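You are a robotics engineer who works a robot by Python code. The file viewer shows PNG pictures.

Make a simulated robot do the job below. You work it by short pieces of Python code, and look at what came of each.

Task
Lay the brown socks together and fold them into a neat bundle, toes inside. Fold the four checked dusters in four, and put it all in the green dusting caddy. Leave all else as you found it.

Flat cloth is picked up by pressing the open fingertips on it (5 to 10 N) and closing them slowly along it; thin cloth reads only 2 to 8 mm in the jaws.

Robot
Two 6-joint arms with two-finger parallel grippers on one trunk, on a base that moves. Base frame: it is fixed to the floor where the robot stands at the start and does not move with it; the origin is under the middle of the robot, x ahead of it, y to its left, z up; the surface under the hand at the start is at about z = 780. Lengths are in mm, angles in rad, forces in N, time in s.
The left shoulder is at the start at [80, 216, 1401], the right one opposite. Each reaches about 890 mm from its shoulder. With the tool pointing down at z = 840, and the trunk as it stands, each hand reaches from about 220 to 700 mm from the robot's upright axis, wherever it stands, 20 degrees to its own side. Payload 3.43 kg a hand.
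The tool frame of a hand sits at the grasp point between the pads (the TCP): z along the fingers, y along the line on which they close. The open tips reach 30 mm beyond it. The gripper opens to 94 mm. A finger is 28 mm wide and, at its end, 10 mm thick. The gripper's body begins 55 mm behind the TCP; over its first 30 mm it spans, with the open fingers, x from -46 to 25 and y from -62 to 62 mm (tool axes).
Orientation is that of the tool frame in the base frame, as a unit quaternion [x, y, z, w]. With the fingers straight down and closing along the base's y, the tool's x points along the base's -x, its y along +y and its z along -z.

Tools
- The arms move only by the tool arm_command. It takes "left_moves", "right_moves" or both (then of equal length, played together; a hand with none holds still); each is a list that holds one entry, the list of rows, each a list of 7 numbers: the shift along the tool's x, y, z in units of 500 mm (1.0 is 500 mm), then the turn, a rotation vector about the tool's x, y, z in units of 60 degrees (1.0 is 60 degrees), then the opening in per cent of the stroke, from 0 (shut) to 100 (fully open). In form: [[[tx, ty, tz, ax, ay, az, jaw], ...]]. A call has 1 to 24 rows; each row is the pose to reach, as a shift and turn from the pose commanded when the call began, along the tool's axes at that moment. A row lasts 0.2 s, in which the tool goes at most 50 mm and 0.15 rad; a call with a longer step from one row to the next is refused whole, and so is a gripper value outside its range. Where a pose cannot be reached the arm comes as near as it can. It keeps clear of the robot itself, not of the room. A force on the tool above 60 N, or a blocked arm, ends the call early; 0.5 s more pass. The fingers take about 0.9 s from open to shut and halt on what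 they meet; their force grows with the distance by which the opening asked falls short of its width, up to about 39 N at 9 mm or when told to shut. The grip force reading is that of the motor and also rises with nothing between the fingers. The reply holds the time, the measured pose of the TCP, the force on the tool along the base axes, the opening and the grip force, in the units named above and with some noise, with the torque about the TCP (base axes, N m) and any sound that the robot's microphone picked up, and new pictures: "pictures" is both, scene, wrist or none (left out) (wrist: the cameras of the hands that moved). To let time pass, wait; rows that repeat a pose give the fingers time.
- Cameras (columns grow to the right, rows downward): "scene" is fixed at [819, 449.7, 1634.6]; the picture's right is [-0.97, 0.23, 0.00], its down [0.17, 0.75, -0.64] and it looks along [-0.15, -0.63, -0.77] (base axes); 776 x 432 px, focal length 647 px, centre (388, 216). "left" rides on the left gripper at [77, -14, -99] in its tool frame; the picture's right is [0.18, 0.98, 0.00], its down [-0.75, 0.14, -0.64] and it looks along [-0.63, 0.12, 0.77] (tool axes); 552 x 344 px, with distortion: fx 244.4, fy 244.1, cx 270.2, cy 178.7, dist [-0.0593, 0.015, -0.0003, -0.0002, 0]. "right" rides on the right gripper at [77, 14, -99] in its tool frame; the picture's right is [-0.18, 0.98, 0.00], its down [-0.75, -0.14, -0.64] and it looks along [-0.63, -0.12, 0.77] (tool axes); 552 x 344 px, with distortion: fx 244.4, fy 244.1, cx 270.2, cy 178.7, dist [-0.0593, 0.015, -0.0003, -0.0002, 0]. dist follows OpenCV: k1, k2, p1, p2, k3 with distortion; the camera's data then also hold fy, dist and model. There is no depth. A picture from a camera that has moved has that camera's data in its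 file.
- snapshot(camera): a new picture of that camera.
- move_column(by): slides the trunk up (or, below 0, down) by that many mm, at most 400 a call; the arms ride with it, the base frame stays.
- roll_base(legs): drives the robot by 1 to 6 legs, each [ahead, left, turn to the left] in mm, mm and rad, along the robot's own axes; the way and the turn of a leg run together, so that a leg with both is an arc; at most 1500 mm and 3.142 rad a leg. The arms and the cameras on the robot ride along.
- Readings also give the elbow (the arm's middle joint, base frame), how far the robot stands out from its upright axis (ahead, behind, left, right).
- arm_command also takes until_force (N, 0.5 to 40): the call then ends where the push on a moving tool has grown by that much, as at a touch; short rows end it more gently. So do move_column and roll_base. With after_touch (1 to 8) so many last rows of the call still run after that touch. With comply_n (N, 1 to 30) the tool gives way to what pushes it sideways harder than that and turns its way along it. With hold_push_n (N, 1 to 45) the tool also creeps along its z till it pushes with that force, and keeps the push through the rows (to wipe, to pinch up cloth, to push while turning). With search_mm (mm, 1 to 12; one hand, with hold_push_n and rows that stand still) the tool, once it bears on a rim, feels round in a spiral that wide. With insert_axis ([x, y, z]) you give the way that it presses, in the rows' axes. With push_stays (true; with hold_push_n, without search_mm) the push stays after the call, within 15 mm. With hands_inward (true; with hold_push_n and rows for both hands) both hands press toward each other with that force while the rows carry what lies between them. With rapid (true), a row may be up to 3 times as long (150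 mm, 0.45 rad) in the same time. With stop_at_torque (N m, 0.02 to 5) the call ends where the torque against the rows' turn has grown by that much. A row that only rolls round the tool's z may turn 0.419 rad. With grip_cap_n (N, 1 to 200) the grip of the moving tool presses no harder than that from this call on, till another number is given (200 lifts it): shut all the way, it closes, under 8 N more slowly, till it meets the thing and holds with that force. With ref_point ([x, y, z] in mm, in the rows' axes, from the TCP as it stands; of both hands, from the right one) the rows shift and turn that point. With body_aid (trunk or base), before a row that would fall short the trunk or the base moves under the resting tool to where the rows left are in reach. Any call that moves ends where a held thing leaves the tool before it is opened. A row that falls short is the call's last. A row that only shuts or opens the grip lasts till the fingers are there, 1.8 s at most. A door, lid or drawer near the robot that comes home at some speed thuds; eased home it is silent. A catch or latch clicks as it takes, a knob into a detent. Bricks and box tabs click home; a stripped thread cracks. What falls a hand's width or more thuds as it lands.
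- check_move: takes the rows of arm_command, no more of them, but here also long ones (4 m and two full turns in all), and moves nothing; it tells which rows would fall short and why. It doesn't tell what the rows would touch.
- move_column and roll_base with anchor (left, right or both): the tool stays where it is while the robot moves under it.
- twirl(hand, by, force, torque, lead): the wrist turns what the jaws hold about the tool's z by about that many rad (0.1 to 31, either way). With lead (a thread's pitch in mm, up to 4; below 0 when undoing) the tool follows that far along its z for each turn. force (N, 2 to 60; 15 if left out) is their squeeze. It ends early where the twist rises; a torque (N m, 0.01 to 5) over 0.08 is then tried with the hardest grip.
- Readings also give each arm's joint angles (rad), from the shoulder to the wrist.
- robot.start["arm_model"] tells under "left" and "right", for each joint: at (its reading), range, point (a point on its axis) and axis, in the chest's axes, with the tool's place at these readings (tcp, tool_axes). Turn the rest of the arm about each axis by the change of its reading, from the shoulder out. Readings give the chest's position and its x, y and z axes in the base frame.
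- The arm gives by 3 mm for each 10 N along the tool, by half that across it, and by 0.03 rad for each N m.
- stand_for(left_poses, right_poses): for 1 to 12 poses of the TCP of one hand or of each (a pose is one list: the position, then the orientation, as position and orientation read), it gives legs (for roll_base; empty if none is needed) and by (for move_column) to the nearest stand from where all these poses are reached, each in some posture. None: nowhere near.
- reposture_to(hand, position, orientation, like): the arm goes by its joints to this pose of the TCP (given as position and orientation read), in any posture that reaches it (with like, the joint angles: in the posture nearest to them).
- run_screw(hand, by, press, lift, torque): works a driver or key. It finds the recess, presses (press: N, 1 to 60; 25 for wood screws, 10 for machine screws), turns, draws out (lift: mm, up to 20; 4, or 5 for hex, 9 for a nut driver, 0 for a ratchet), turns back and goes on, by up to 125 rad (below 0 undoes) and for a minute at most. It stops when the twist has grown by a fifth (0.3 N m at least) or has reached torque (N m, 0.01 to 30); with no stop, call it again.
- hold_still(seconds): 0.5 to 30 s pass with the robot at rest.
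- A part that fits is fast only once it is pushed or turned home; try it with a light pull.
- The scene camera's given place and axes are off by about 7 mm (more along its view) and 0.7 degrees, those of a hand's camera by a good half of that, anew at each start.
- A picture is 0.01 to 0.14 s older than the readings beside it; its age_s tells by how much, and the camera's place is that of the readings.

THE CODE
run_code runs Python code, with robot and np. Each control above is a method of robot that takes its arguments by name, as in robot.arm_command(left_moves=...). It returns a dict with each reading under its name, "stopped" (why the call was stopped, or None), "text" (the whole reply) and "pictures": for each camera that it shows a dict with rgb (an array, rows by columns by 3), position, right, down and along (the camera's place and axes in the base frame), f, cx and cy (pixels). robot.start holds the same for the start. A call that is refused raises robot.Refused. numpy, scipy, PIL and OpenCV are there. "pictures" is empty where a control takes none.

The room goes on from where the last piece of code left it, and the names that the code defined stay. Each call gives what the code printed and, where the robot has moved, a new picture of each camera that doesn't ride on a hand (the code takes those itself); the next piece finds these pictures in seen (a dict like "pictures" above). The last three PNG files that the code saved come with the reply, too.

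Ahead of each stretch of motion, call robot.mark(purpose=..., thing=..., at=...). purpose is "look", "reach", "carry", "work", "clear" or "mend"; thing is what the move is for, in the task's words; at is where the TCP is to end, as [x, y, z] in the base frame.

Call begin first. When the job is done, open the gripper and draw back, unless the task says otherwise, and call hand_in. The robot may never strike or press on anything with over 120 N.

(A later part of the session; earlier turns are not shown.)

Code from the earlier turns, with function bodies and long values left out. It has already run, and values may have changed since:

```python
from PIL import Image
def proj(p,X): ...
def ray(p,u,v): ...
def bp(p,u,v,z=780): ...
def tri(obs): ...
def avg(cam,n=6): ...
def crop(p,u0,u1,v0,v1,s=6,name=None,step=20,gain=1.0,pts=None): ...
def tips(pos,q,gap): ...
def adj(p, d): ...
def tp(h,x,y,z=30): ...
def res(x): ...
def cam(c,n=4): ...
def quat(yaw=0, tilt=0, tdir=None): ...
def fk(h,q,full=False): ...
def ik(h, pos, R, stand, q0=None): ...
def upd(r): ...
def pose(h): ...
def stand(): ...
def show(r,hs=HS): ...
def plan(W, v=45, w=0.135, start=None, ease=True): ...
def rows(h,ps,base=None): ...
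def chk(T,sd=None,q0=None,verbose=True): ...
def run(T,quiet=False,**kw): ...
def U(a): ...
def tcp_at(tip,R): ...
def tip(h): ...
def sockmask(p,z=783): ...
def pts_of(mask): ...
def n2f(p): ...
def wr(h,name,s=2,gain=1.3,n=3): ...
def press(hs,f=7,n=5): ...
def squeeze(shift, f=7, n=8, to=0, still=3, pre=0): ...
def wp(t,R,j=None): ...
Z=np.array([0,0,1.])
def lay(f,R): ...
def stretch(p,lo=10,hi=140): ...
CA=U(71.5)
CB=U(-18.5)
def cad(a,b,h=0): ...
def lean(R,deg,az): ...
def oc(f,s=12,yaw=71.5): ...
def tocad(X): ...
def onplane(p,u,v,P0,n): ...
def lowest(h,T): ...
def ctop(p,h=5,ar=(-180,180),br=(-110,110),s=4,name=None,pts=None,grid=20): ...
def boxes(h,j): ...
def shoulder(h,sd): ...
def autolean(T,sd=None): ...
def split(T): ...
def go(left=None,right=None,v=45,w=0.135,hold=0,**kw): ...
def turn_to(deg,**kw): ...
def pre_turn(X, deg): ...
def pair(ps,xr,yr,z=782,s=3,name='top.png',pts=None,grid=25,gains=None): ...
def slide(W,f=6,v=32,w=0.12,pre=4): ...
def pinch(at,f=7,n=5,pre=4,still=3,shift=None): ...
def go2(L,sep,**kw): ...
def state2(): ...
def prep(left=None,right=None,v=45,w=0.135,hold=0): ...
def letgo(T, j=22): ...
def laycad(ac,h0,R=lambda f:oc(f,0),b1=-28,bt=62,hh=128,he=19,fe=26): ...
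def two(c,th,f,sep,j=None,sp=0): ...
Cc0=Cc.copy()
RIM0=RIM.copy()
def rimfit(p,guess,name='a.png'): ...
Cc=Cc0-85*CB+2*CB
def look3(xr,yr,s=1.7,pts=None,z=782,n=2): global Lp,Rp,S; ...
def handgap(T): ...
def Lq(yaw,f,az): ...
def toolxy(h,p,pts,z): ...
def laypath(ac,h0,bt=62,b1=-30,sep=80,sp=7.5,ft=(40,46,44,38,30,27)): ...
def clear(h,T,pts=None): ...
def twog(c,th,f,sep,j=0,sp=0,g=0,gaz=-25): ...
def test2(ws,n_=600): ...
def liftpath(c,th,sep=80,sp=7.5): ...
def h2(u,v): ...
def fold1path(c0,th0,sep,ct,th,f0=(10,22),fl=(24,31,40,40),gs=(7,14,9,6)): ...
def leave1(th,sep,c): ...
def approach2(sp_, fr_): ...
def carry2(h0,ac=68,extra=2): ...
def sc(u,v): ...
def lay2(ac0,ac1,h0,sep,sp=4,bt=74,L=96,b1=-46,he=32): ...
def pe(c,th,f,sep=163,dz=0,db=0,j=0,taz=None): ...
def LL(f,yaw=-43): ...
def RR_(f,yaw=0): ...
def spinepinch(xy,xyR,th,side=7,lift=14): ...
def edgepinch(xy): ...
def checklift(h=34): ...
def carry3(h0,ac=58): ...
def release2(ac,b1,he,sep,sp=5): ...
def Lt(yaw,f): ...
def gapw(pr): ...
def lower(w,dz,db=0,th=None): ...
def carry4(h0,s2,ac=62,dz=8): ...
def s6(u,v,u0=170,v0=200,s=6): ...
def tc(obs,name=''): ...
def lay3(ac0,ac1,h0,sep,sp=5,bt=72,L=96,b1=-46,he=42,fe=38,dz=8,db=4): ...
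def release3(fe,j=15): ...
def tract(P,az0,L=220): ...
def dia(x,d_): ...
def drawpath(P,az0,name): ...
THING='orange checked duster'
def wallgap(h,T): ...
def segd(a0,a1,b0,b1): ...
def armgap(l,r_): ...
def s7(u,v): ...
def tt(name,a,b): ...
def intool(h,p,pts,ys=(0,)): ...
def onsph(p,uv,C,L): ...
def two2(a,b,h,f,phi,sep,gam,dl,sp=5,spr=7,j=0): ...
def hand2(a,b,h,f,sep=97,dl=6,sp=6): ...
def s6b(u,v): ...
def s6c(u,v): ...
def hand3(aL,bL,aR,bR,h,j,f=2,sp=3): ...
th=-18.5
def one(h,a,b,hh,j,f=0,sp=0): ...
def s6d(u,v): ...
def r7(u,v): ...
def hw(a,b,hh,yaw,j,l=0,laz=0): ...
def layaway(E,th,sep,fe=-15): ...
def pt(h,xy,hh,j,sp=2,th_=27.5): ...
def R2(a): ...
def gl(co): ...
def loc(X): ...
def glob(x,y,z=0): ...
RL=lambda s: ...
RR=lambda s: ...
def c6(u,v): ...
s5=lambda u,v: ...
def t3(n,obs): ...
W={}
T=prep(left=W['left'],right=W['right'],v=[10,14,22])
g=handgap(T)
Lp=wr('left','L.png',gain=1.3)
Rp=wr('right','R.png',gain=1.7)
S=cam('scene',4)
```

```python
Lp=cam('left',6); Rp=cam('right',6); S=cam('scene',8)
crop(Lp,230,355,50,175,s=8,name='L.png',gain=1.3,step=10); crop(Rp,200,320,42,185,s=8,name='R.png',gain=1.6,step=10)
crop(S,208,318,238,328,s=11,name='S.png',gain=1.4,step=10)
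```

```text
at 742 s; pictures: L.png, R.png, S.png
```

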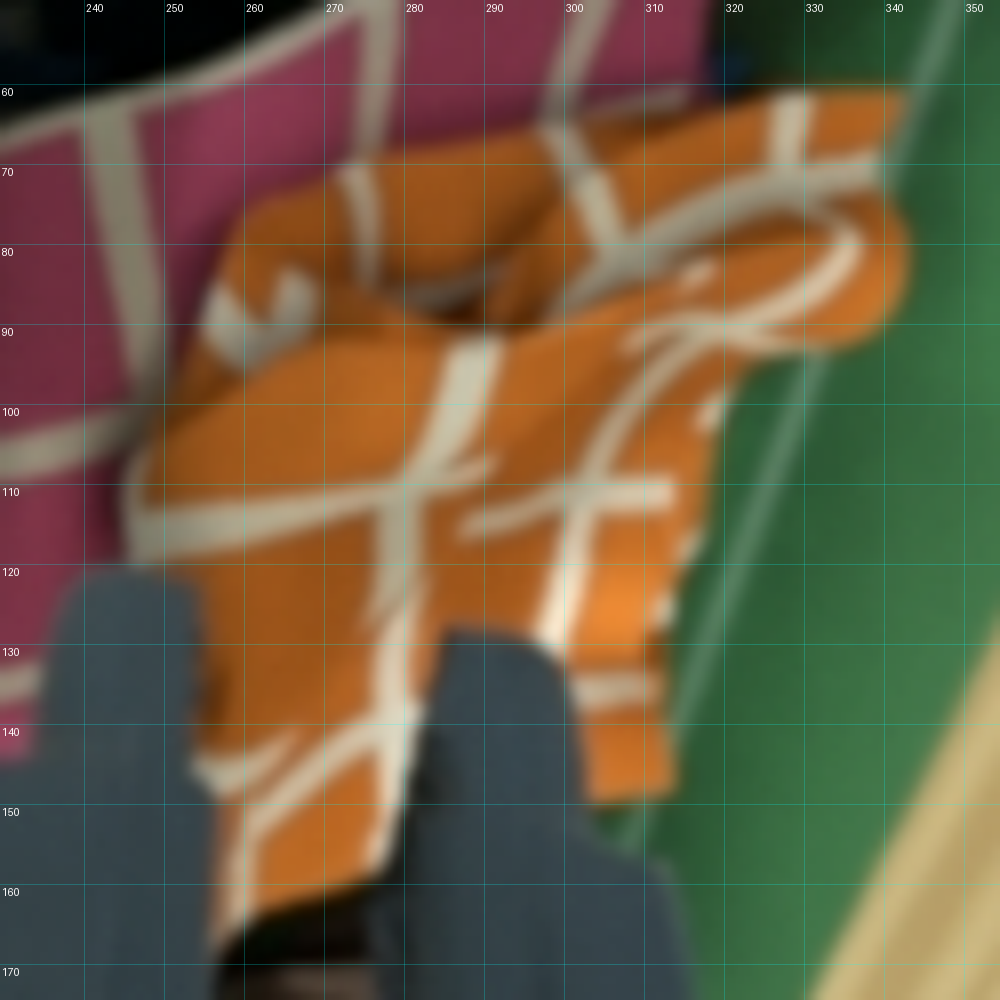

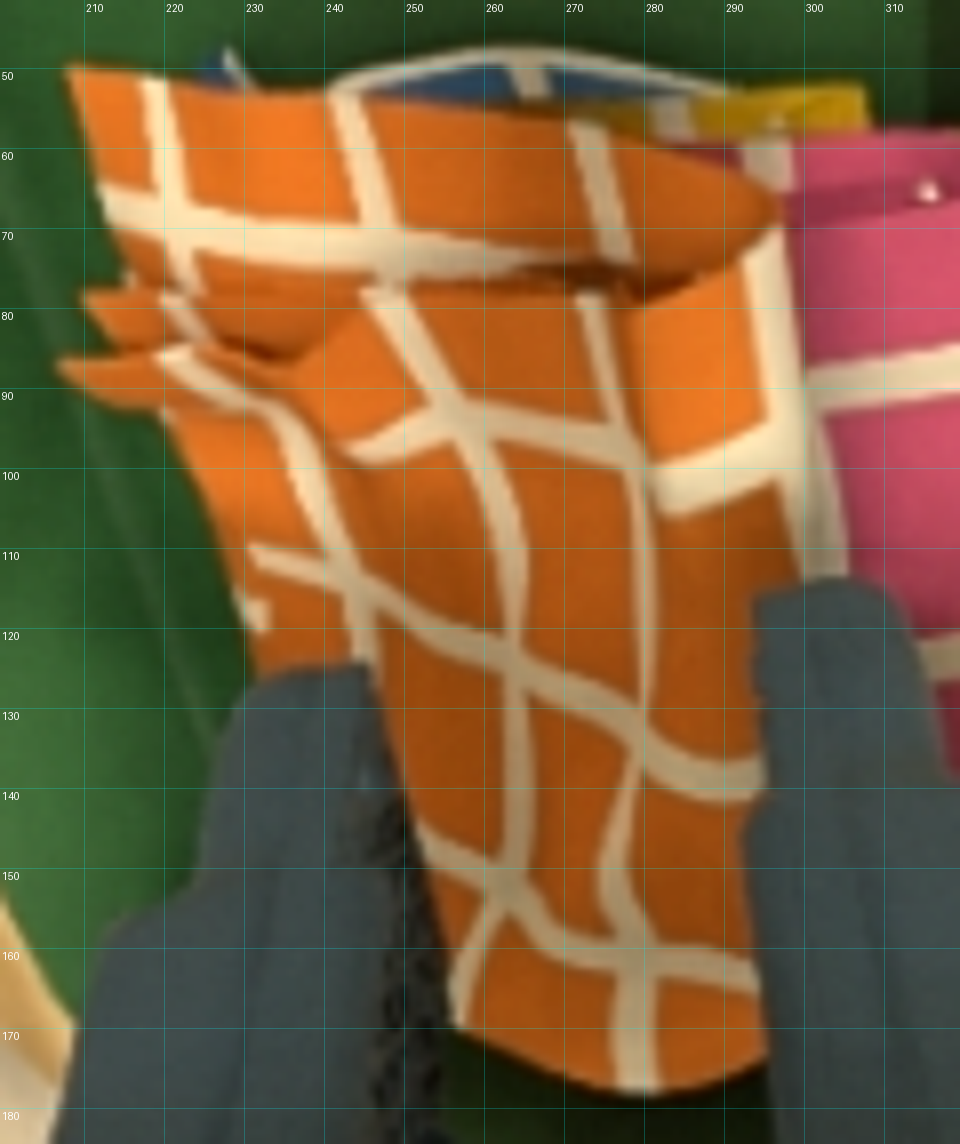

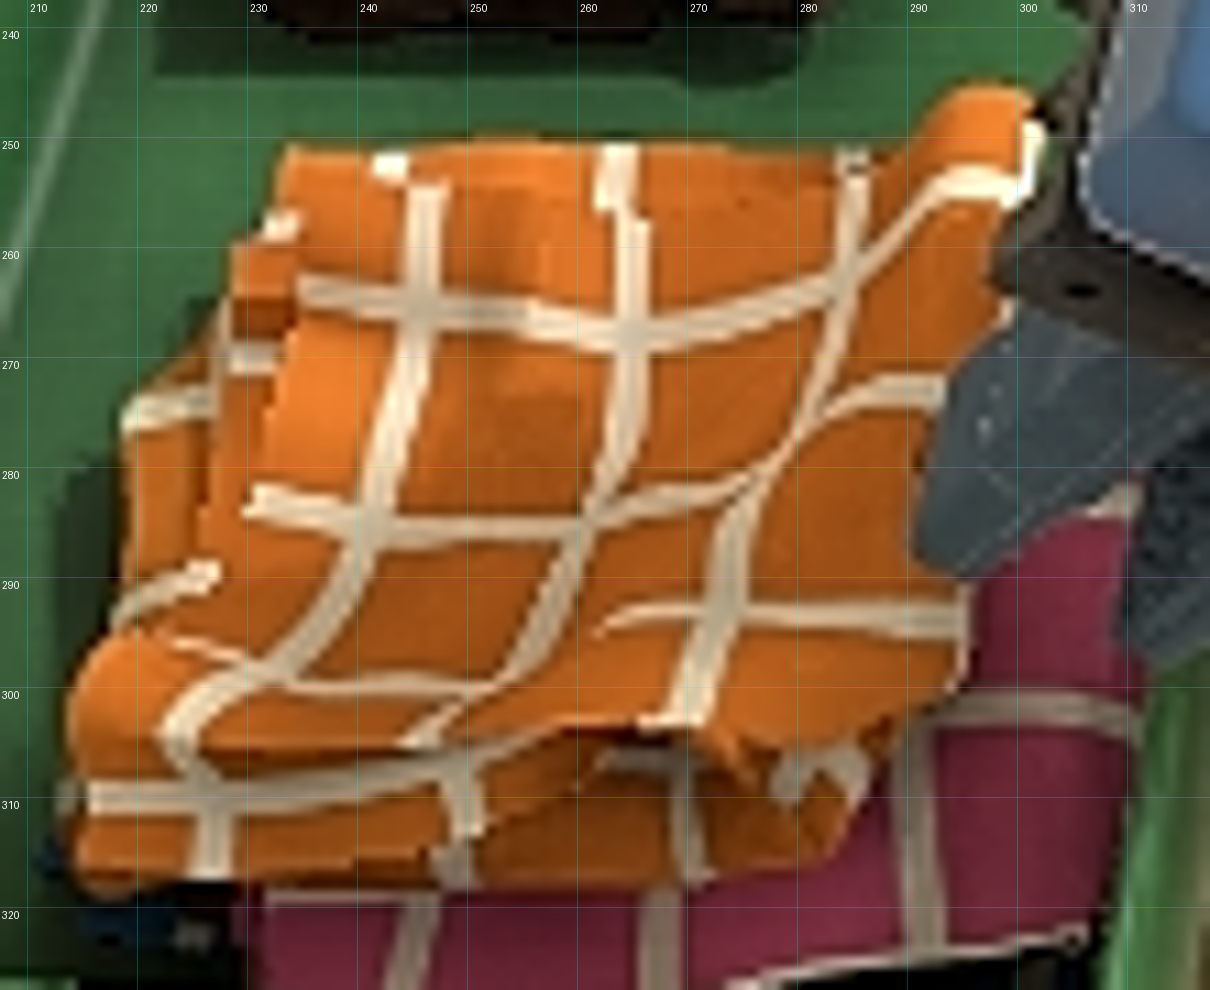

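```python
t3('A3 x l5',[(Lp,280,111),(Rp,279,161.5),(S,273,293)])
t3('A3 lobe',[(Lp,290,92),(Rp,279,178),(S,270,303)])
t3('fold x l5',[(Lp,246,117),(S,295,293)])
t3('A3 x l6',[(Rp,279.5,133),(S,278.5,279.5)])
t3('A3 x l7',[(Rp,279,99),(S,284,263),(Lp,278,140)])
t3('fold x l7',[(Rp,297,97),(S,300,254.5),(Lp,260,152)])
t3('A2 x l6',[(Rp,263.5,124),(S,260.5,284)])
t3('A2 x l7',[(Rp,257,93),(S,264.5,268)])
t3('A1 x l6',[(Rp,243.5,115),(S,241,285),(Lp,302,111)])
t3('lobe',[(Lp,336,80),(S,223.5,304)])
t3('spine fold',[(Lp,260,94),(S,282,306)])
t3('top corner',[(Rp,206.5,87),(Lp,314,149)])
```

```text
A3 x l5 [ 98. -33.  58.] [0.6 2.2 1.7]
A3 lobe [119. -32.  63.] [1.  2.4 2.7]
fold x l5 [ 93. -65.  52.] [0.8 0.8]
A3 x l6 [ 68. -34.  50.] [2.1 2.1]
A3 x l7 [ 42. -28.  44.] [ 5.6 11.5 15.4]
fold x l7 [ 31. -51.  50.] [ 3.9 13.6 16. ]
A2 x l6 [71. -6. 38.] [1.5 1.5]
A2 x l7 [39. -5. 35.] [2. 2.]
A1 x l6 [71. 25. 30.] [2.4 1.5 1.2]
lobe [120.  34.  52.] [0. 0.]
spine fold [110. -48.  43.] [0.4 0.4]
top corner [27. 43. 53.] [0.7 0.7]
at 742 s; pictures: none, as the robot has not moved
```

```python
assert th==-18.5
T=prep(left=[one('left',112,-56,95,4,30,6),one('left',109,-40,70,4,27,6)],right=[one('right',22,-58,95,4,30,6),one('right',24,-47,68,4,27,6)],v=[22,16])
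g=handgap(T); print(g); assert g[0]>3
robot.mark(purpose='work',thing=THING,at=list(map(float,one('left',109,-40,28,4,27,6)[0])))
run(T)
T=prep(left=[one('left',109,-40,28,4,27,6)],right=[one('right',24,-47,26,4,27,6)],v=7,hold=5)
run(T,until_force=8)
print(tocad(tip('left')),tocad(tip('right')))
Lp=wr('left','L.png',gain=1.3); Rp=wr('right','R.png',gain=1.7)
S=cam('scene',4); crop(S,160,360,170,370,s=5,name='S.png',gain=1.3,step=0)
```

```text
left 5 rows; worst ik 0.0 at 1 last 0.0 min elbow z 1005 max dq 0.13 end q [-0.22  0.76  0.    0.97  0.06 -1.25 -1.49]
right 5 rows; worst ik 0.0 at 0 last 0.0 min elbow z 1008 max dq 0.09 end q [-0.29  0.71  0.    1.05 -0.08 -1.29 -1.19]
   left rim (32.0, 'fing', 1) low (896.7, 'body', 4)
   right rim (27.5, 'fing', 4) low (894.7, 'body', 4)
(11.4, 'back', 4)
t 743.5 stopped: None chest [  83.7   39.3  -12.1 1285.2]
  left [828.4, -67.3, 878.3] F [-0.1, -1.4, -1.0] gap 4.8 gf 0.1 q [-0.223, 0.763, 0.0, 0.962, 0.063, -1.248, -1.489] el [458.0, 117.0, 1049.0]
  right [792.6, -151.5, 876.3] F [0.8, -0.2, 1.3] gap 4.1 gf 0.2 q [-0.29, 0.705, 0.0, 1.058, -0.084, -1.283, -1.185] el [379.0, -168.0, 1034.0]
  | left joints allow a turn about the tool's z of: [1.396, -2.618] | right joints allow a turn about the tool's z of: [2.618, -1.745]
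left 12 rows; worst ik 0.0 at 1 last 0.0 min elbow z 1048 max dq 0.03 end q [-0.22  0.76  0.    0.82  0.06 -1.11 -1.5 ]
right 12 rows; worst ik 0.0 at 4 last 0.0 min elbow z 1033 max dq 0.02 end q [-0.29  0.71  0.    0.92 -0.09 -1.16 -1.18]
   left rim (11.5, 'carr', 6) low (854.7, 'body', 11)
   right rim (8.4, 'fing', 6) low (852.7, 'body', 11)
t 746.4 stopped: None chest [  83.4   39.4  -12.1 1285.2]
  left [828.2, -66.9, 837.4] F [-0.4, -2.6, -0.3] gap 3.7 gf 0.0 q [-0.223, 0.764, 0.0, 0.829, 0.059, -1.114, -1.497] el [458.0, 117.0, 1049.0]
  right [792.3, -151.1, 835.4] F [-1.8, 2.3, 0.0] gap 4.1 gf 0.1 q [-0.291, 0.712, 0.0, 0.92, -0.094, -1.164, -1.173] el [380.0, -167.0, 1035.0]
  | left joints allow a turn about the tool's z of: [1.396, -2.618] | right joints allow a turn about the tool's z of: [2.618, -1.745]
[109.42 -39.99  28.84] [ 24.28 -47.45  26.75]
at 746 s; pictures: scene, L.png, R.png, S.png
```

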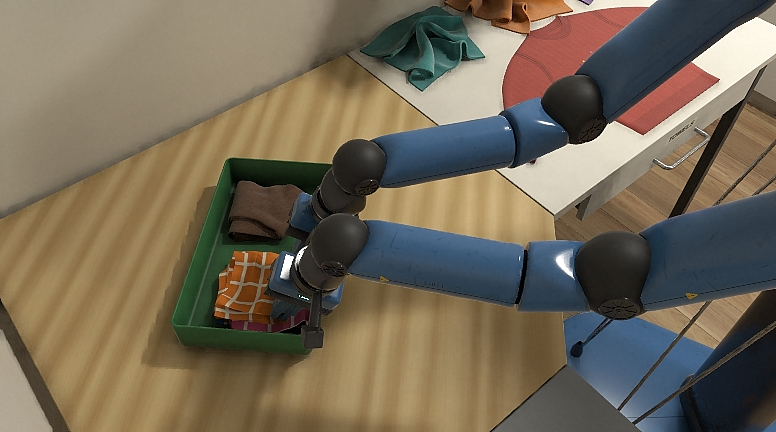

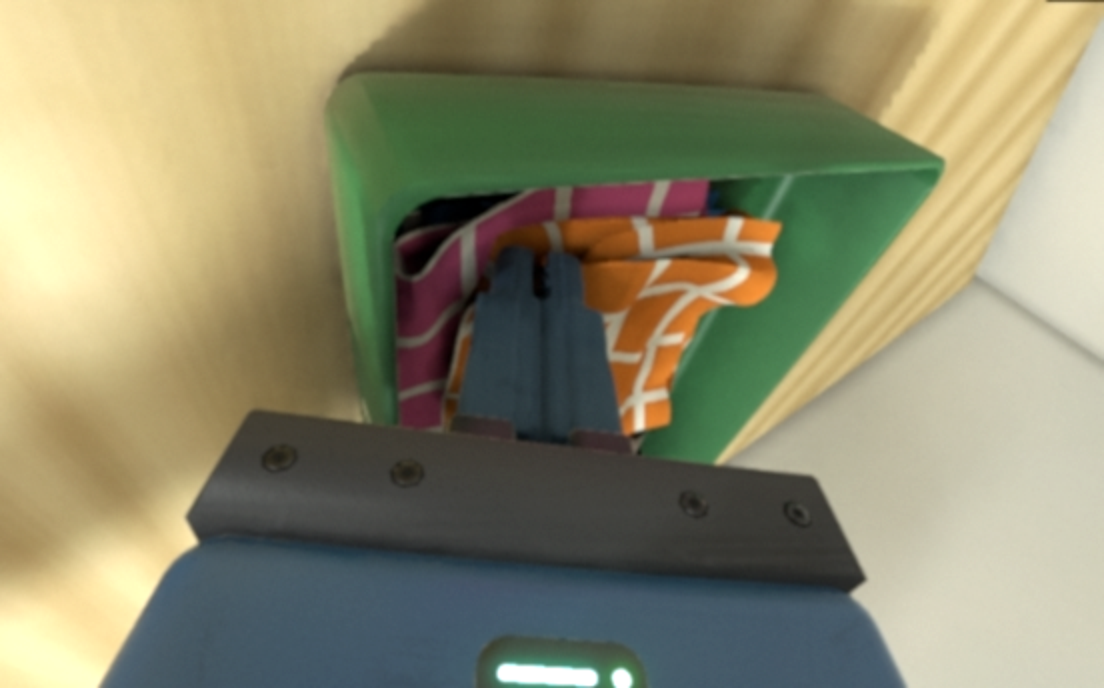

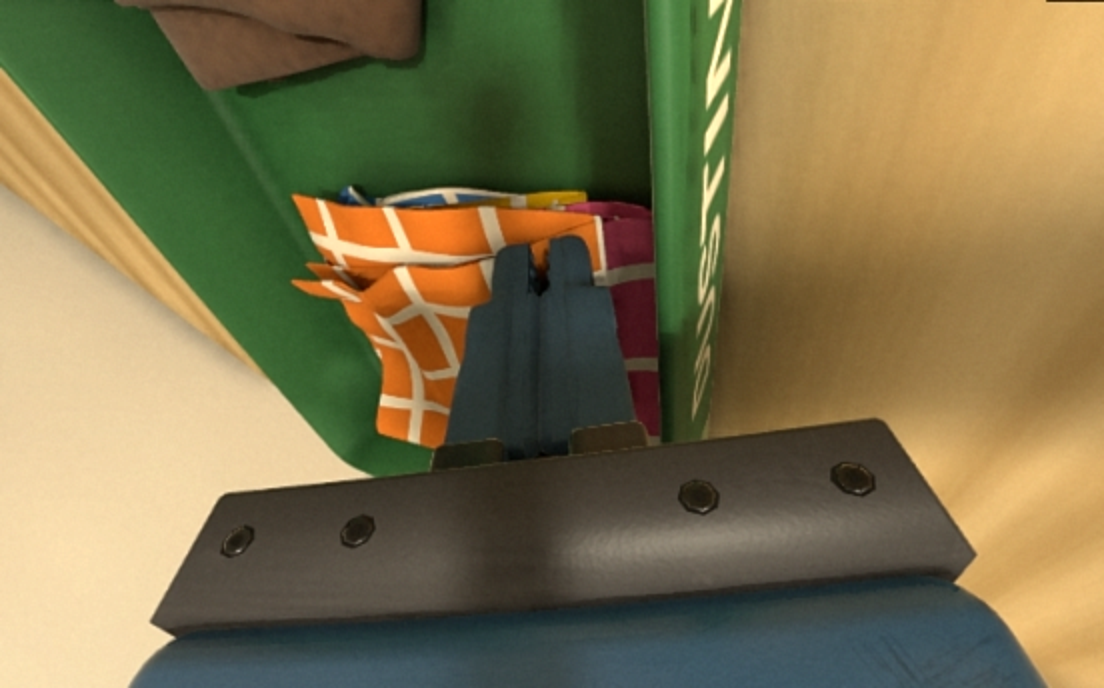

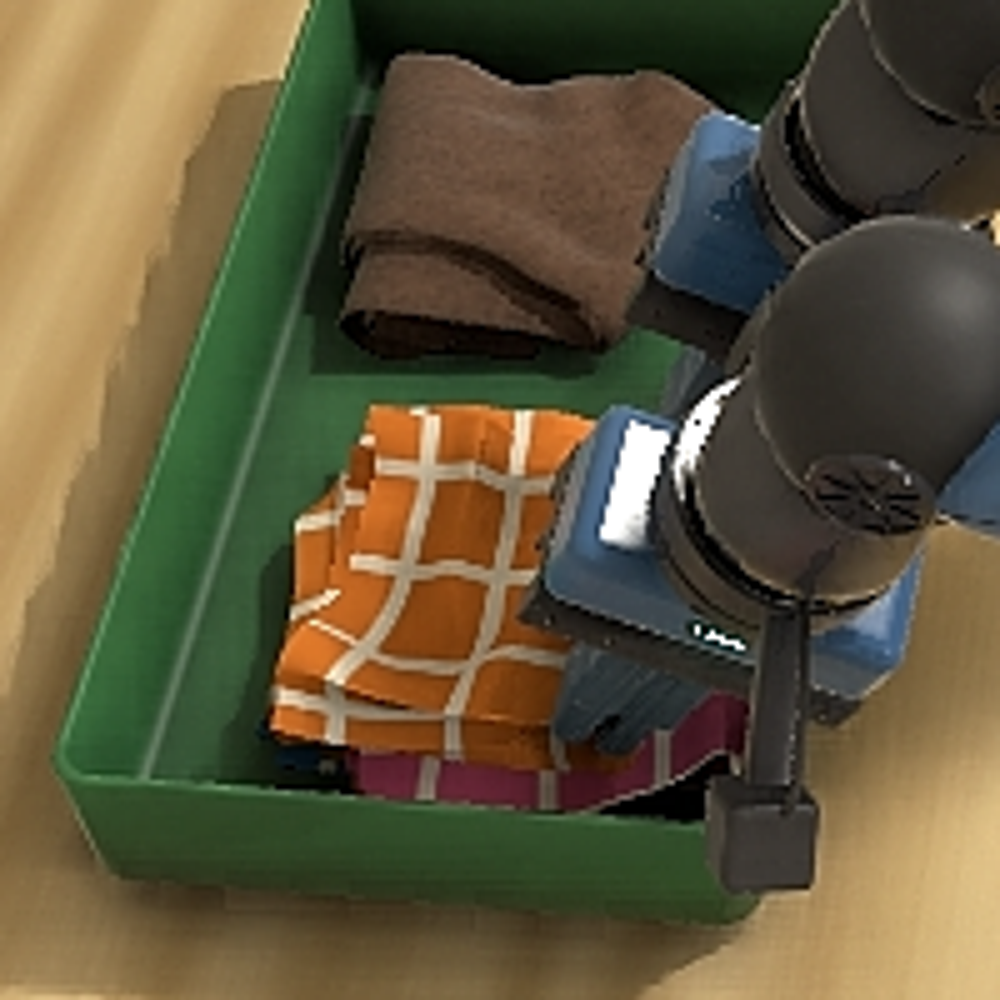

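```python
r=upd(robot.hold_still(seconds=2.5))
Lw=[one('left',110,-44,70,4,28,6),one('left',116,-2,78,4,34,5),one('left',118,17,58,4,37,3),one('left',118,17,26,4,37,3)]
Rw=[one('right',23,-51,68,4,28,6),one('right',2,-84,98,4,32,5),one('right',-40,-122,76,4,36,3),one('right',-58,-120,36,4,38,2)]
T=prep(left=Lw,right=Rw,v=[16,26,24,12],hold=4)
g=handgap(T); print(g); assert g[0]>3
robot.mark(purpose='work',thing=THING,at=list(map(float,Lw[-1][0])))
run(T)
Lp=wr('left','L.png',gain=1.3); Rp=wr('right','R.png',gain=1.7)
S=cam('scene',4); crop(S,160,360,170,370,s=5,name='S.png',gain=1.3,step=0)
```

```text
left 17 rows; worst ik 0.0 at 12 last 0.0 min elbow z 1040 max dq 0.11 end q [-0.23  0.98  0.    0.33 -0.03 -0.66 -1.46]
right 17 rows; worst ik 0.0 at 12 last 0.0 min elbow z 949 max dq 0.16 end q [-0.25  0.29  0.    1.56 -0.2  -1.22 -1.21]
   left rim (5.8, 'body', 16) low (837.3, 'body', 12)
   right rim (11.3, 'fing', 10) low (846.0, 'body', 12)
(11.3, 'back', 0)
t 752.4 stopped: None chest [  83.4   39.3  -12.1 1285.2]
  left [880.5, -77.7, 832.3] F [-0.9, -2.0, -0.1] gap 3.4 gf 0.1 q [-0.227, 0.97, 0.0, 0.346, -0.031, -0.667, -1.461] el [496.0, 98.0, 1111.0]
  right [693.1, -203.9, 841.0] F [0.0, 0.9, -0.6] gap 4.1 gf 0.1 q [-0.246, 0.291, 0.0, 1.566, -0.19, -1.218, -1.22] el [256.0, -183.0, 949.0]
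  | left joints allow a turn about the tool's z of: [1.571, -4.363] | right joints allow a turn about the tool's z of: [4.189, -1.745]
at 752 s; pictures: scene, L.png, R.png, S.png
```

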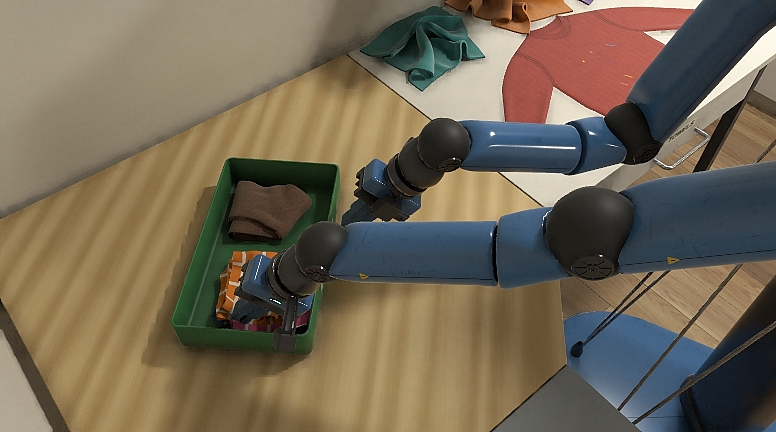

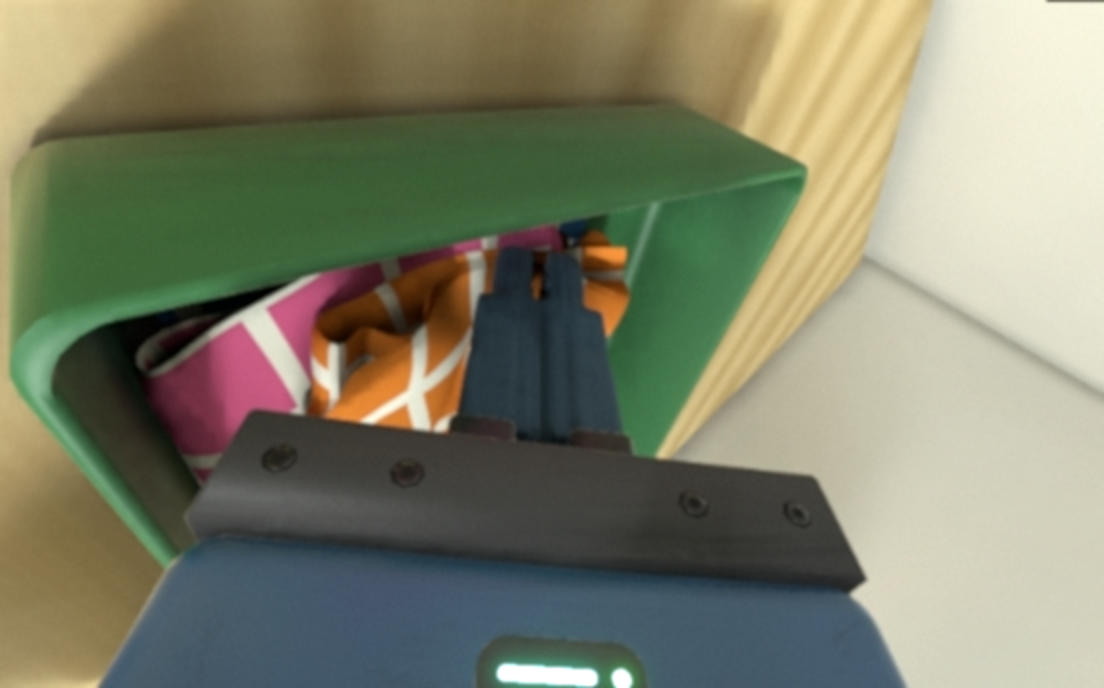

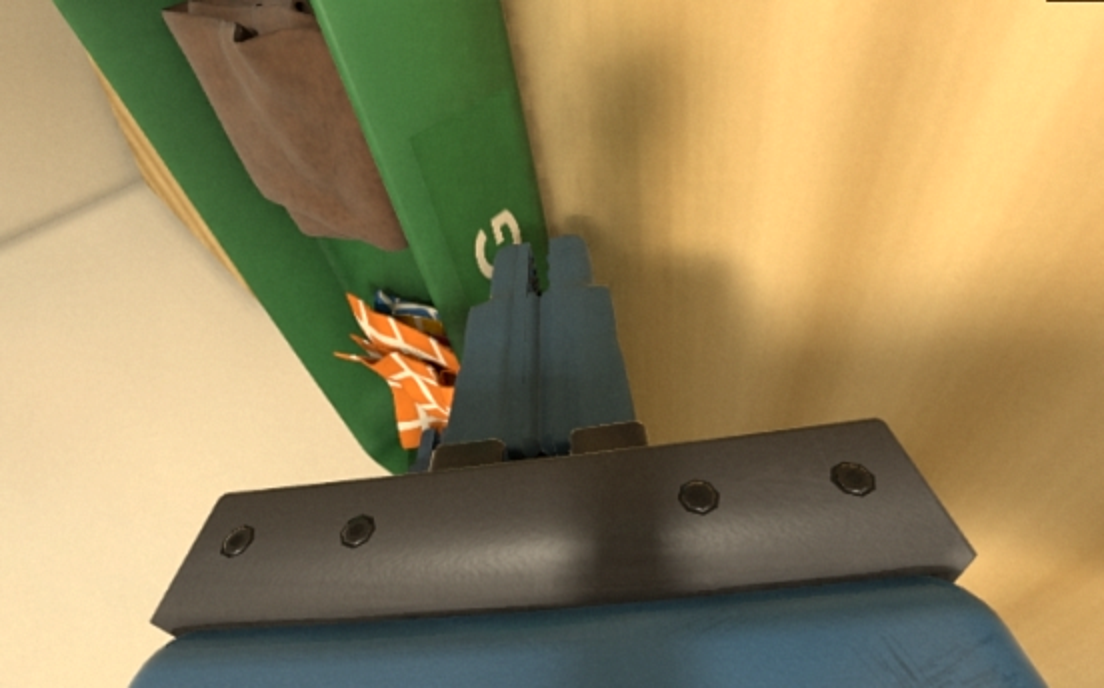

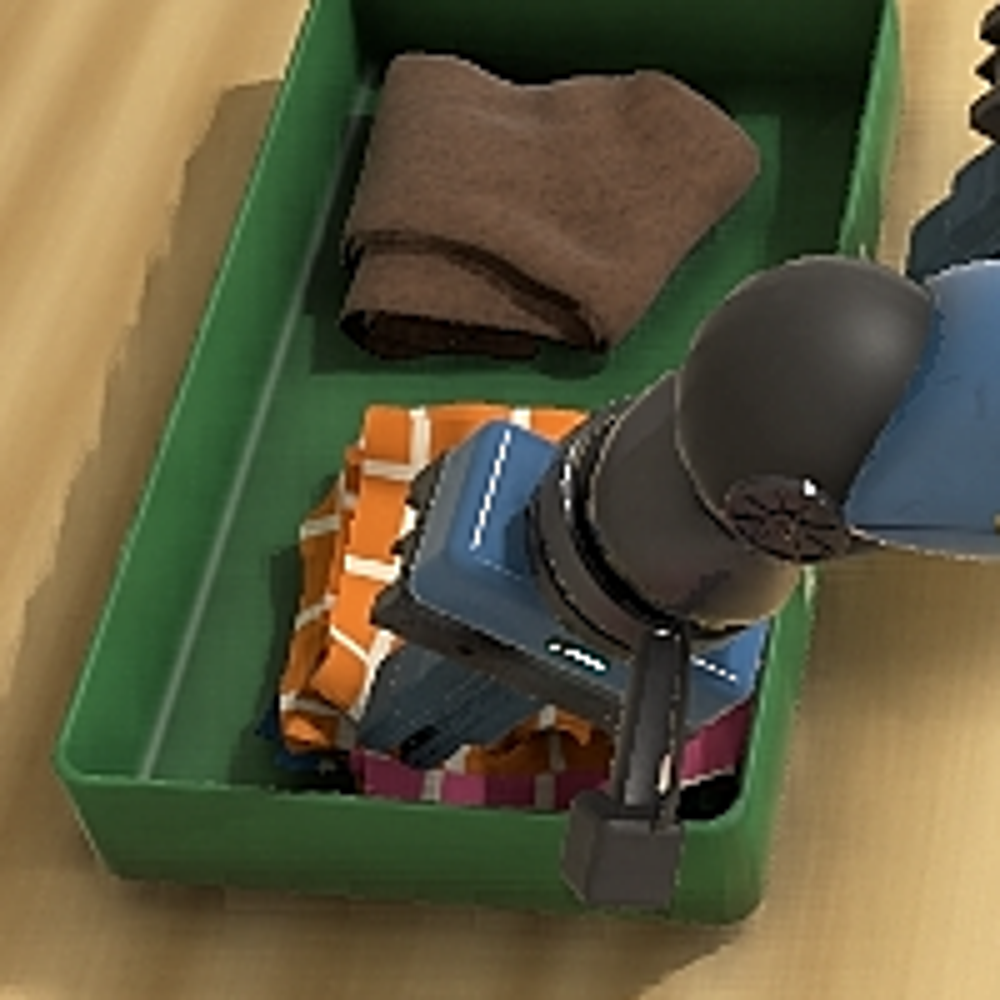

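```python
r=upd(robot.hold_still(seconds=2))
Lw=[one('left',118,13,66,4,37,3),one('left',106,-50,102,4,35,3),one('left',76,-122,84,4,36,2),one('left',58,-120,36,4,38,2)]
T=prep(left=Lw,v=[16,30,30,22])
g=handgap({'left':T['left'],'right':[(*pose('right'),4)]*len(T['left'])}); print(g); assert g[0]>3
robot.mark(purpose='reach',thing='green dusting caddy',at=list(map(float,Lw[-1][0])))
run(T)
Lp=wr('left','L.png',gain=1.3)
S=cam('scene',6); crop(S,160,360,170,370,s=5,name='S.png',gain=1.3,step=0); crop(S,208,318,238,335,s=10,name='S2.png',gain=1.4,step=10)
```

```text
left 12 rows; worst ik 0.0 at 1 last 0.0 min elbow z 966 max dq 0.21 end q [-0.39  0.4   0.    1.4  -0.15 -1.15 -1.29]
   left rim (11.2, 'body', 0) low (846.0, 'body', 11)
(28.9, 'wrist', 11)
t 757.2 stopped: None chest [  83.5   39.4  -12.1 1285.2]
  left [730.1, -91.3, 840.7] F [-0.3, -2.2, -0.9] gap 3.7 gf 0.0 q [-0.391, 0.398, 0.0, 1.403, -0.152, -1.154, -1.288] el [350.0, 135.1, 966.0]
  | left joints allow a turn about the tool's z of: [1.571, -4.189]
at 757 s; pictures: scene, L.png, S.png, S2.png
```

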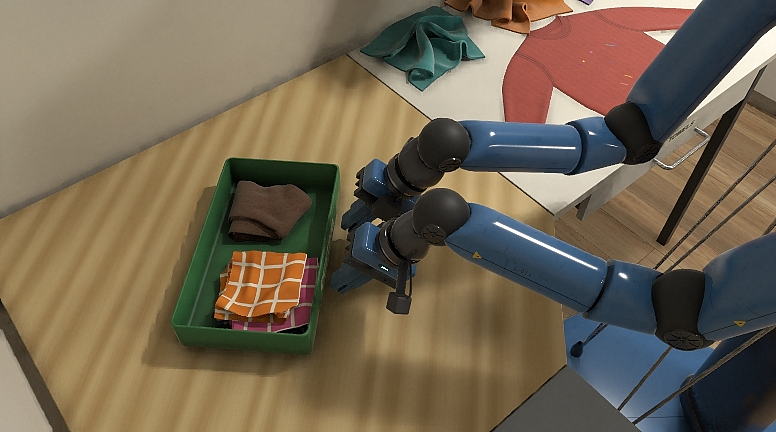

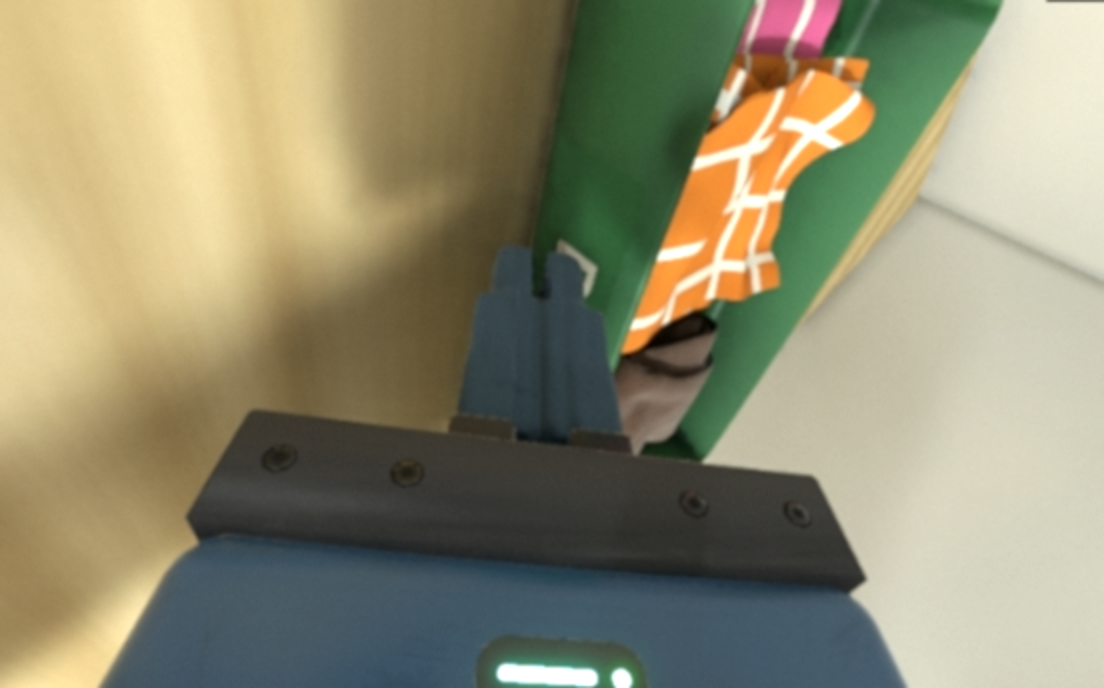

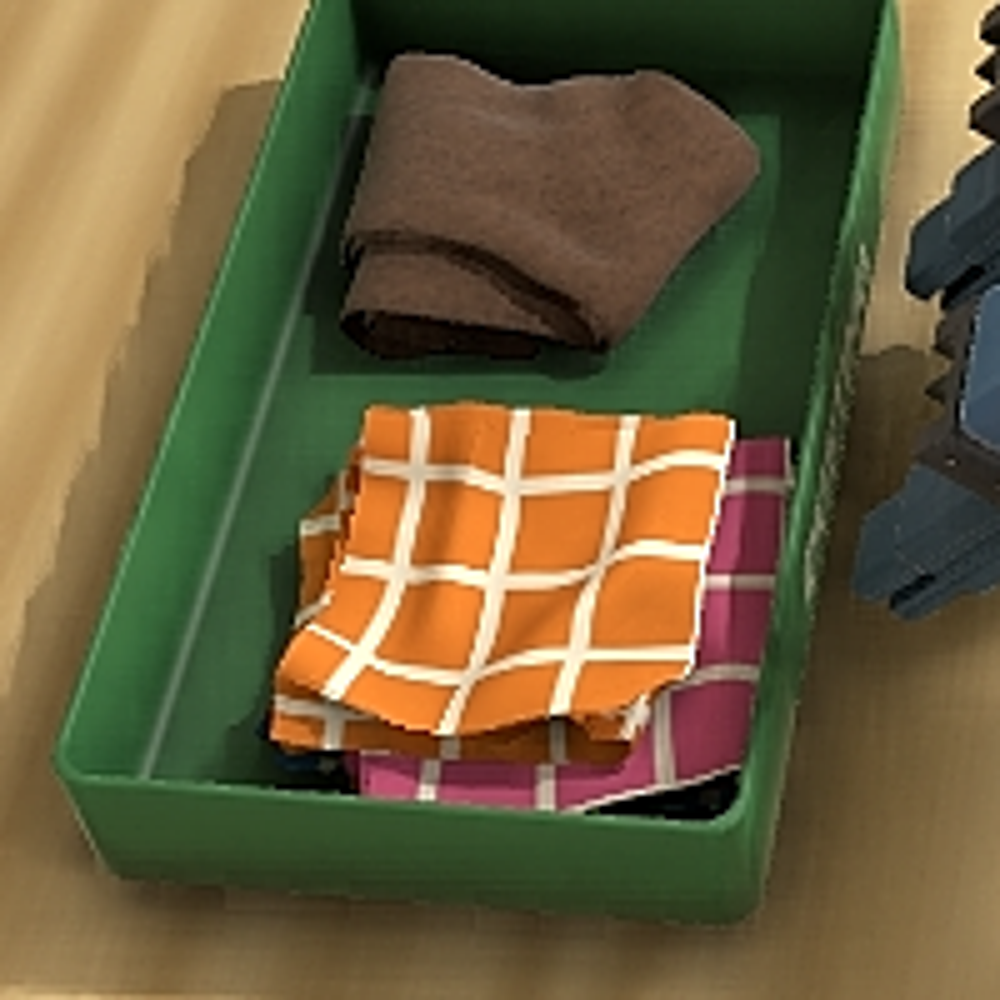

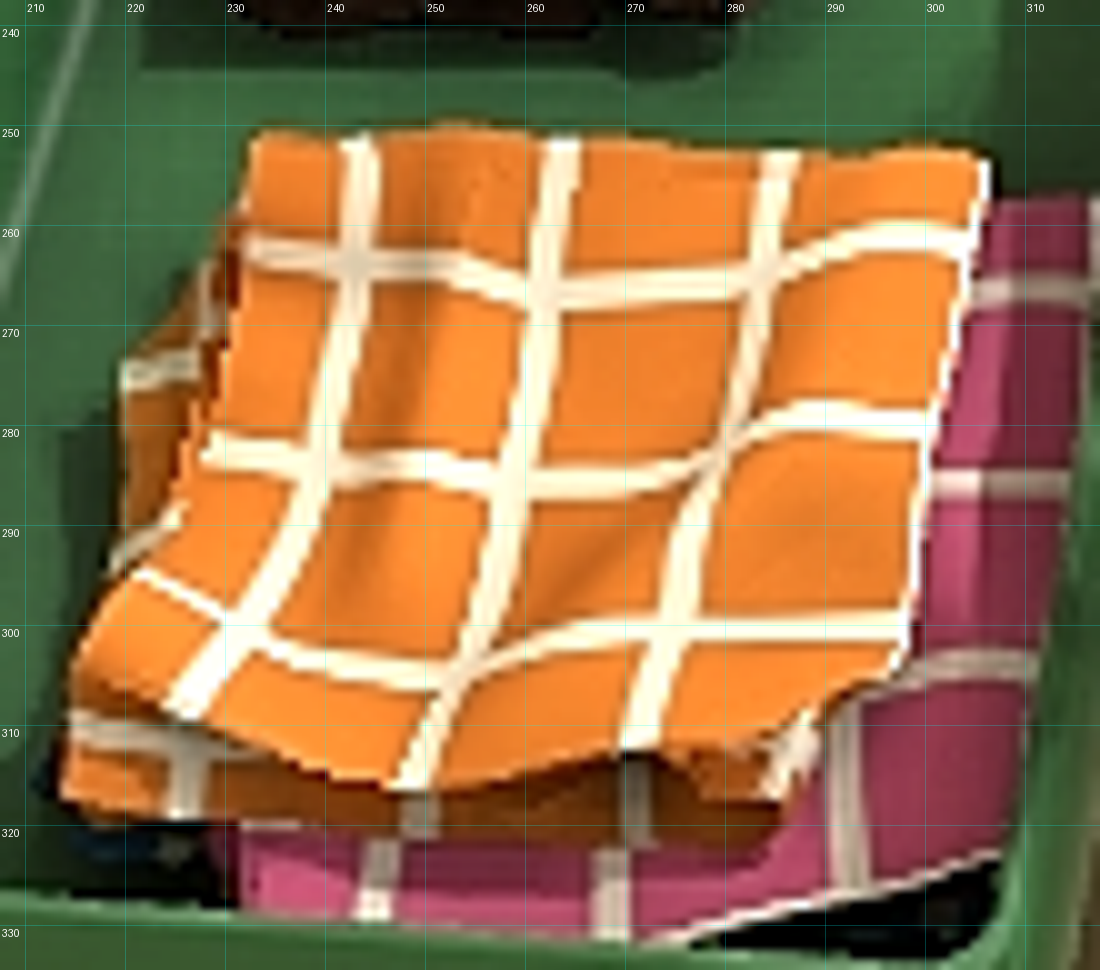

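```python
print(Cc0,Cc,(Cc0-Cc)@CB,(Cc0-Cc)@CA)
W={'left':[one('left',58,-104,27,4,38,2),one('left',58,-19,27,4,41,2)],'right':[one('right',-58,-104,27,4,38,2),one('right',-58,-19,27,4,41,2)]}
T=plan(W,[10,10],0.1); ok,_=chk(T); print(ok,handgap(T),[lowest(h,T[h]) for h in T]); assert ok
print(robot.check_move(**{h+'_moves':[rows(h,T[h])] for h in T})['text'][:200])
robot.mark(purpose='work',thing='green dusting caddy',at=list(map(float,W['left'][-1][0])))
run(T,until_force=20)
print(tocad(tip('left')),tocad(tip('right')))
S=cam('scene',6); S0=robot.start['pictures']['scene']
A_=crop(S0,120,360,140,380,s=3,step=20,gain=1.2); B_=crop(S,120,360,140,380,s=3,step=20,gain=1.2)
I=Image.new('RGB',(A_.width*2,A_.height)); I.paste(A_,(0,0)); I.paste(B_,(A_.width,0)); I.save('S.png')
```

```text
[ 922. -217.  782.] [ 843.29 -190.66  782.  ] 83.0 9.753848900415592e-15
left 12 rows; worst ik 0.0 at 6 last 0.0 min elbow z 968 max dq 0.07 end q [-0.35  0.71  0.    0.82 -0.16 -0.83 -1.29]
right 12 rows; worst ik 0.0 at 10 last 0.0 min elbow z 950 max dq 0.05 end q [-0.19  0.55  0.    1.1  -0.2  -0.96 -1.23]
True (26.6, 'wrist', 4) [(831.7, 'body', 11), (831.7, 'body', 11)]
every row is in reach
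t 761.9 stopped: None chest [  82.9   39.6  -12.1 1285.2]
  left [825.0, -121.6, 832.8] F [-2.2, -1.7, 0.5] gap 3.4 gf 0.1 q [-0.344, 0.712, 0.0, 0.827, -0.152, -0.838, -1.292] el [432.0, 94.0, 1035.0]
  right [786.9, -234.5, 833.6] F [-3.0, 0.8, 3.1] gap 4.1 gf 0.1 q [-0.192, 0.548, 0.0, 1.114, -0.201, -0.963, -1.227] el [337.0, -192.0, 995.0]
  | left joints allow a turn about the tool's z of: [1.571, -4.189] | right joints allow a turn about the tool's z of: [4.189, -1.745]
[ 58.59 -19.62  28.14] [-58.38 -19.74  29.11]
at 762 s; pictures: scene, S.png
```

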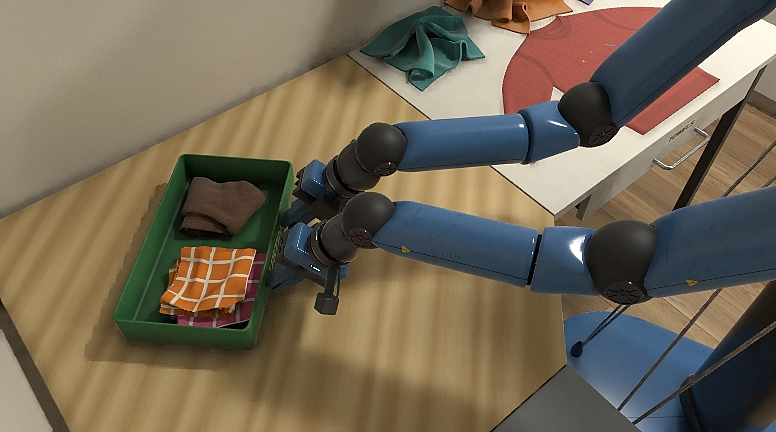

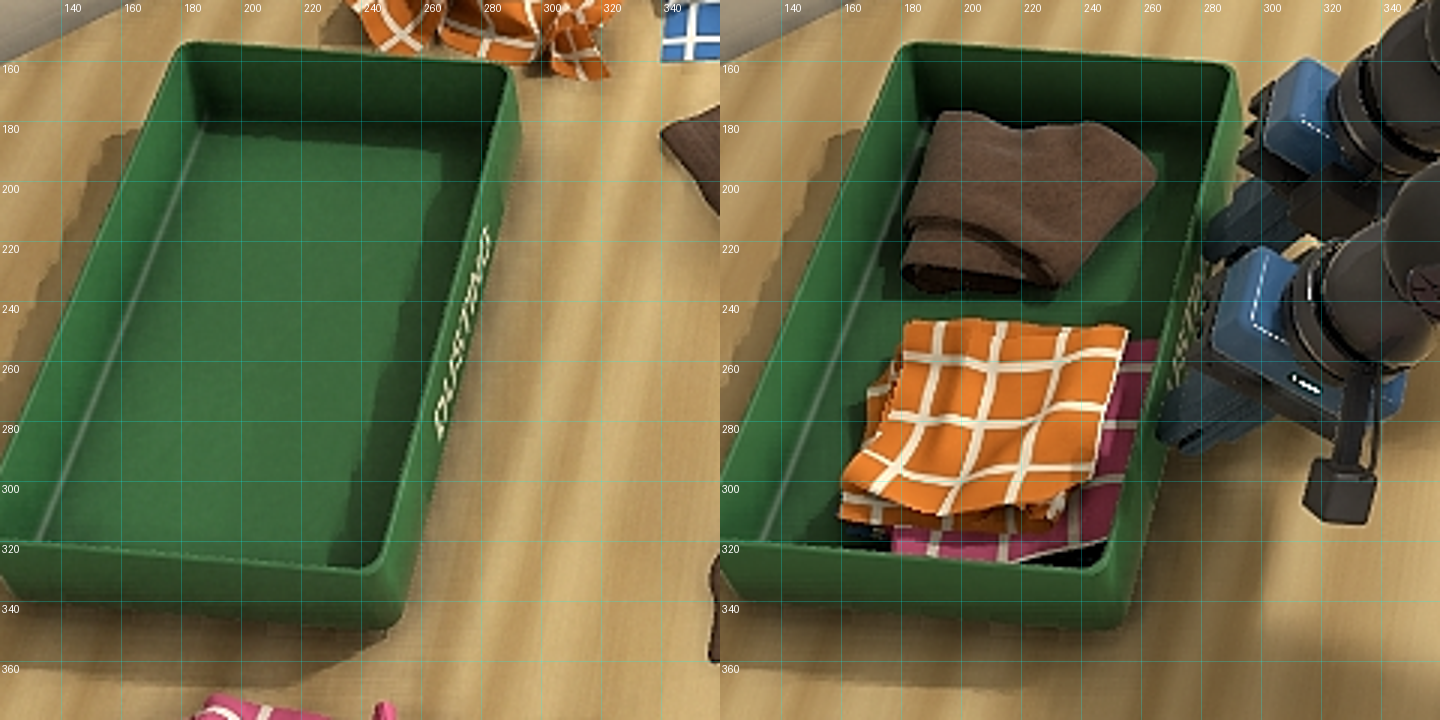

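```python
Cc=Cc0.copy(); RIM=RIM0.copy()
print(tocad(tip('left')),tocad(RIM.mean(0)))
Lw=[one('left',60,-135,48,4,40,2),one('left',95,-215,130,50,34,2),one('left',150,-330,200,94,32,2)]
Rw=[one('right',-60,-135,48,4,40,2),one('right',-75,-215,130,50,34,2),one('right',-90,-330,200,94,32,2)]
T=plan({'left':Lw,'right':Rw},[16,34,40],0.12); T=split(autolean(T)); ok,_=chk(T); print(ok,handgap(T),[clear(h,T[h][1:]) for h in T]); assert ok
print(robot.check_move(**{h+'_moves':[rows(h,T[h])] for h in T})['text'][:200])
robot.mark(purpose='clear',thing='green dusting caddy',at=list(map(float,Lw[-1][0])))
run(T)
S=cam('scene',6)
I=Image.new('RGB',(1164,1296)); I.paste(Image.fromarray(S0['rgb']).resize((1164,648),Image.BICUBIC),(0,0)); I.paste(Image.fromarray(S['rgb']).resize((1164,648),Image.BICUBIC),(0,648)); I.save('S.png')
Lp=wr('left','L.png',gain=1.2); Rp=wr('right','R.png',gain=1.5)
```

```text
[  58.59 -102.62   28.14] [ 0.    0.   40.67]
left 11 rows; worst ik 0.0 at 6 last 0.0 min elbow z 952 max dq 0.17 end q [-0.23  0.31  0.    2.17 -0.03 -1.93 -1.48]
right 11 rows; worst ik 0.0 at 9 last 0.0 min elbow z 945 max dq 0.14 end q [-0.27  0.26  0.    2.26 -0.18 -1.98 -1.31]
True (26.8, 'wrist', 0) [(18.4, 'fing', 0), (18.2, 'fing', 0)]
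every row is in reach
t 764.5 stopped: None chest [  83.9   39.2  -12.1 1285.2]
  left [642.5, 36.2, 1006.1] F [0.0, -2.2, -0.5] gap 93.8 gf 0.0 q [-0.223, 0.309, 0.0, 2.175, -0.019, -1.922, -1.485] el [338.0, 173.0, 951.0]
  right [566.5, -192.1, 1006.5] F [0.1, 1.1, 0.8] gap 93.8 gf 0.0 q [-0.281, 0.264, 0.0, 2.253, -0.192, -1.977, -1.309] el [246.0, -179.0, 945.0]
  | left joints allow a turn about the tool's z of: [1.396, -4.363] | right joints allow a turn about the tool's z of: [4.189, -1.571]
at 764 s; pictures: scene, S.png, L.png, R.png
```

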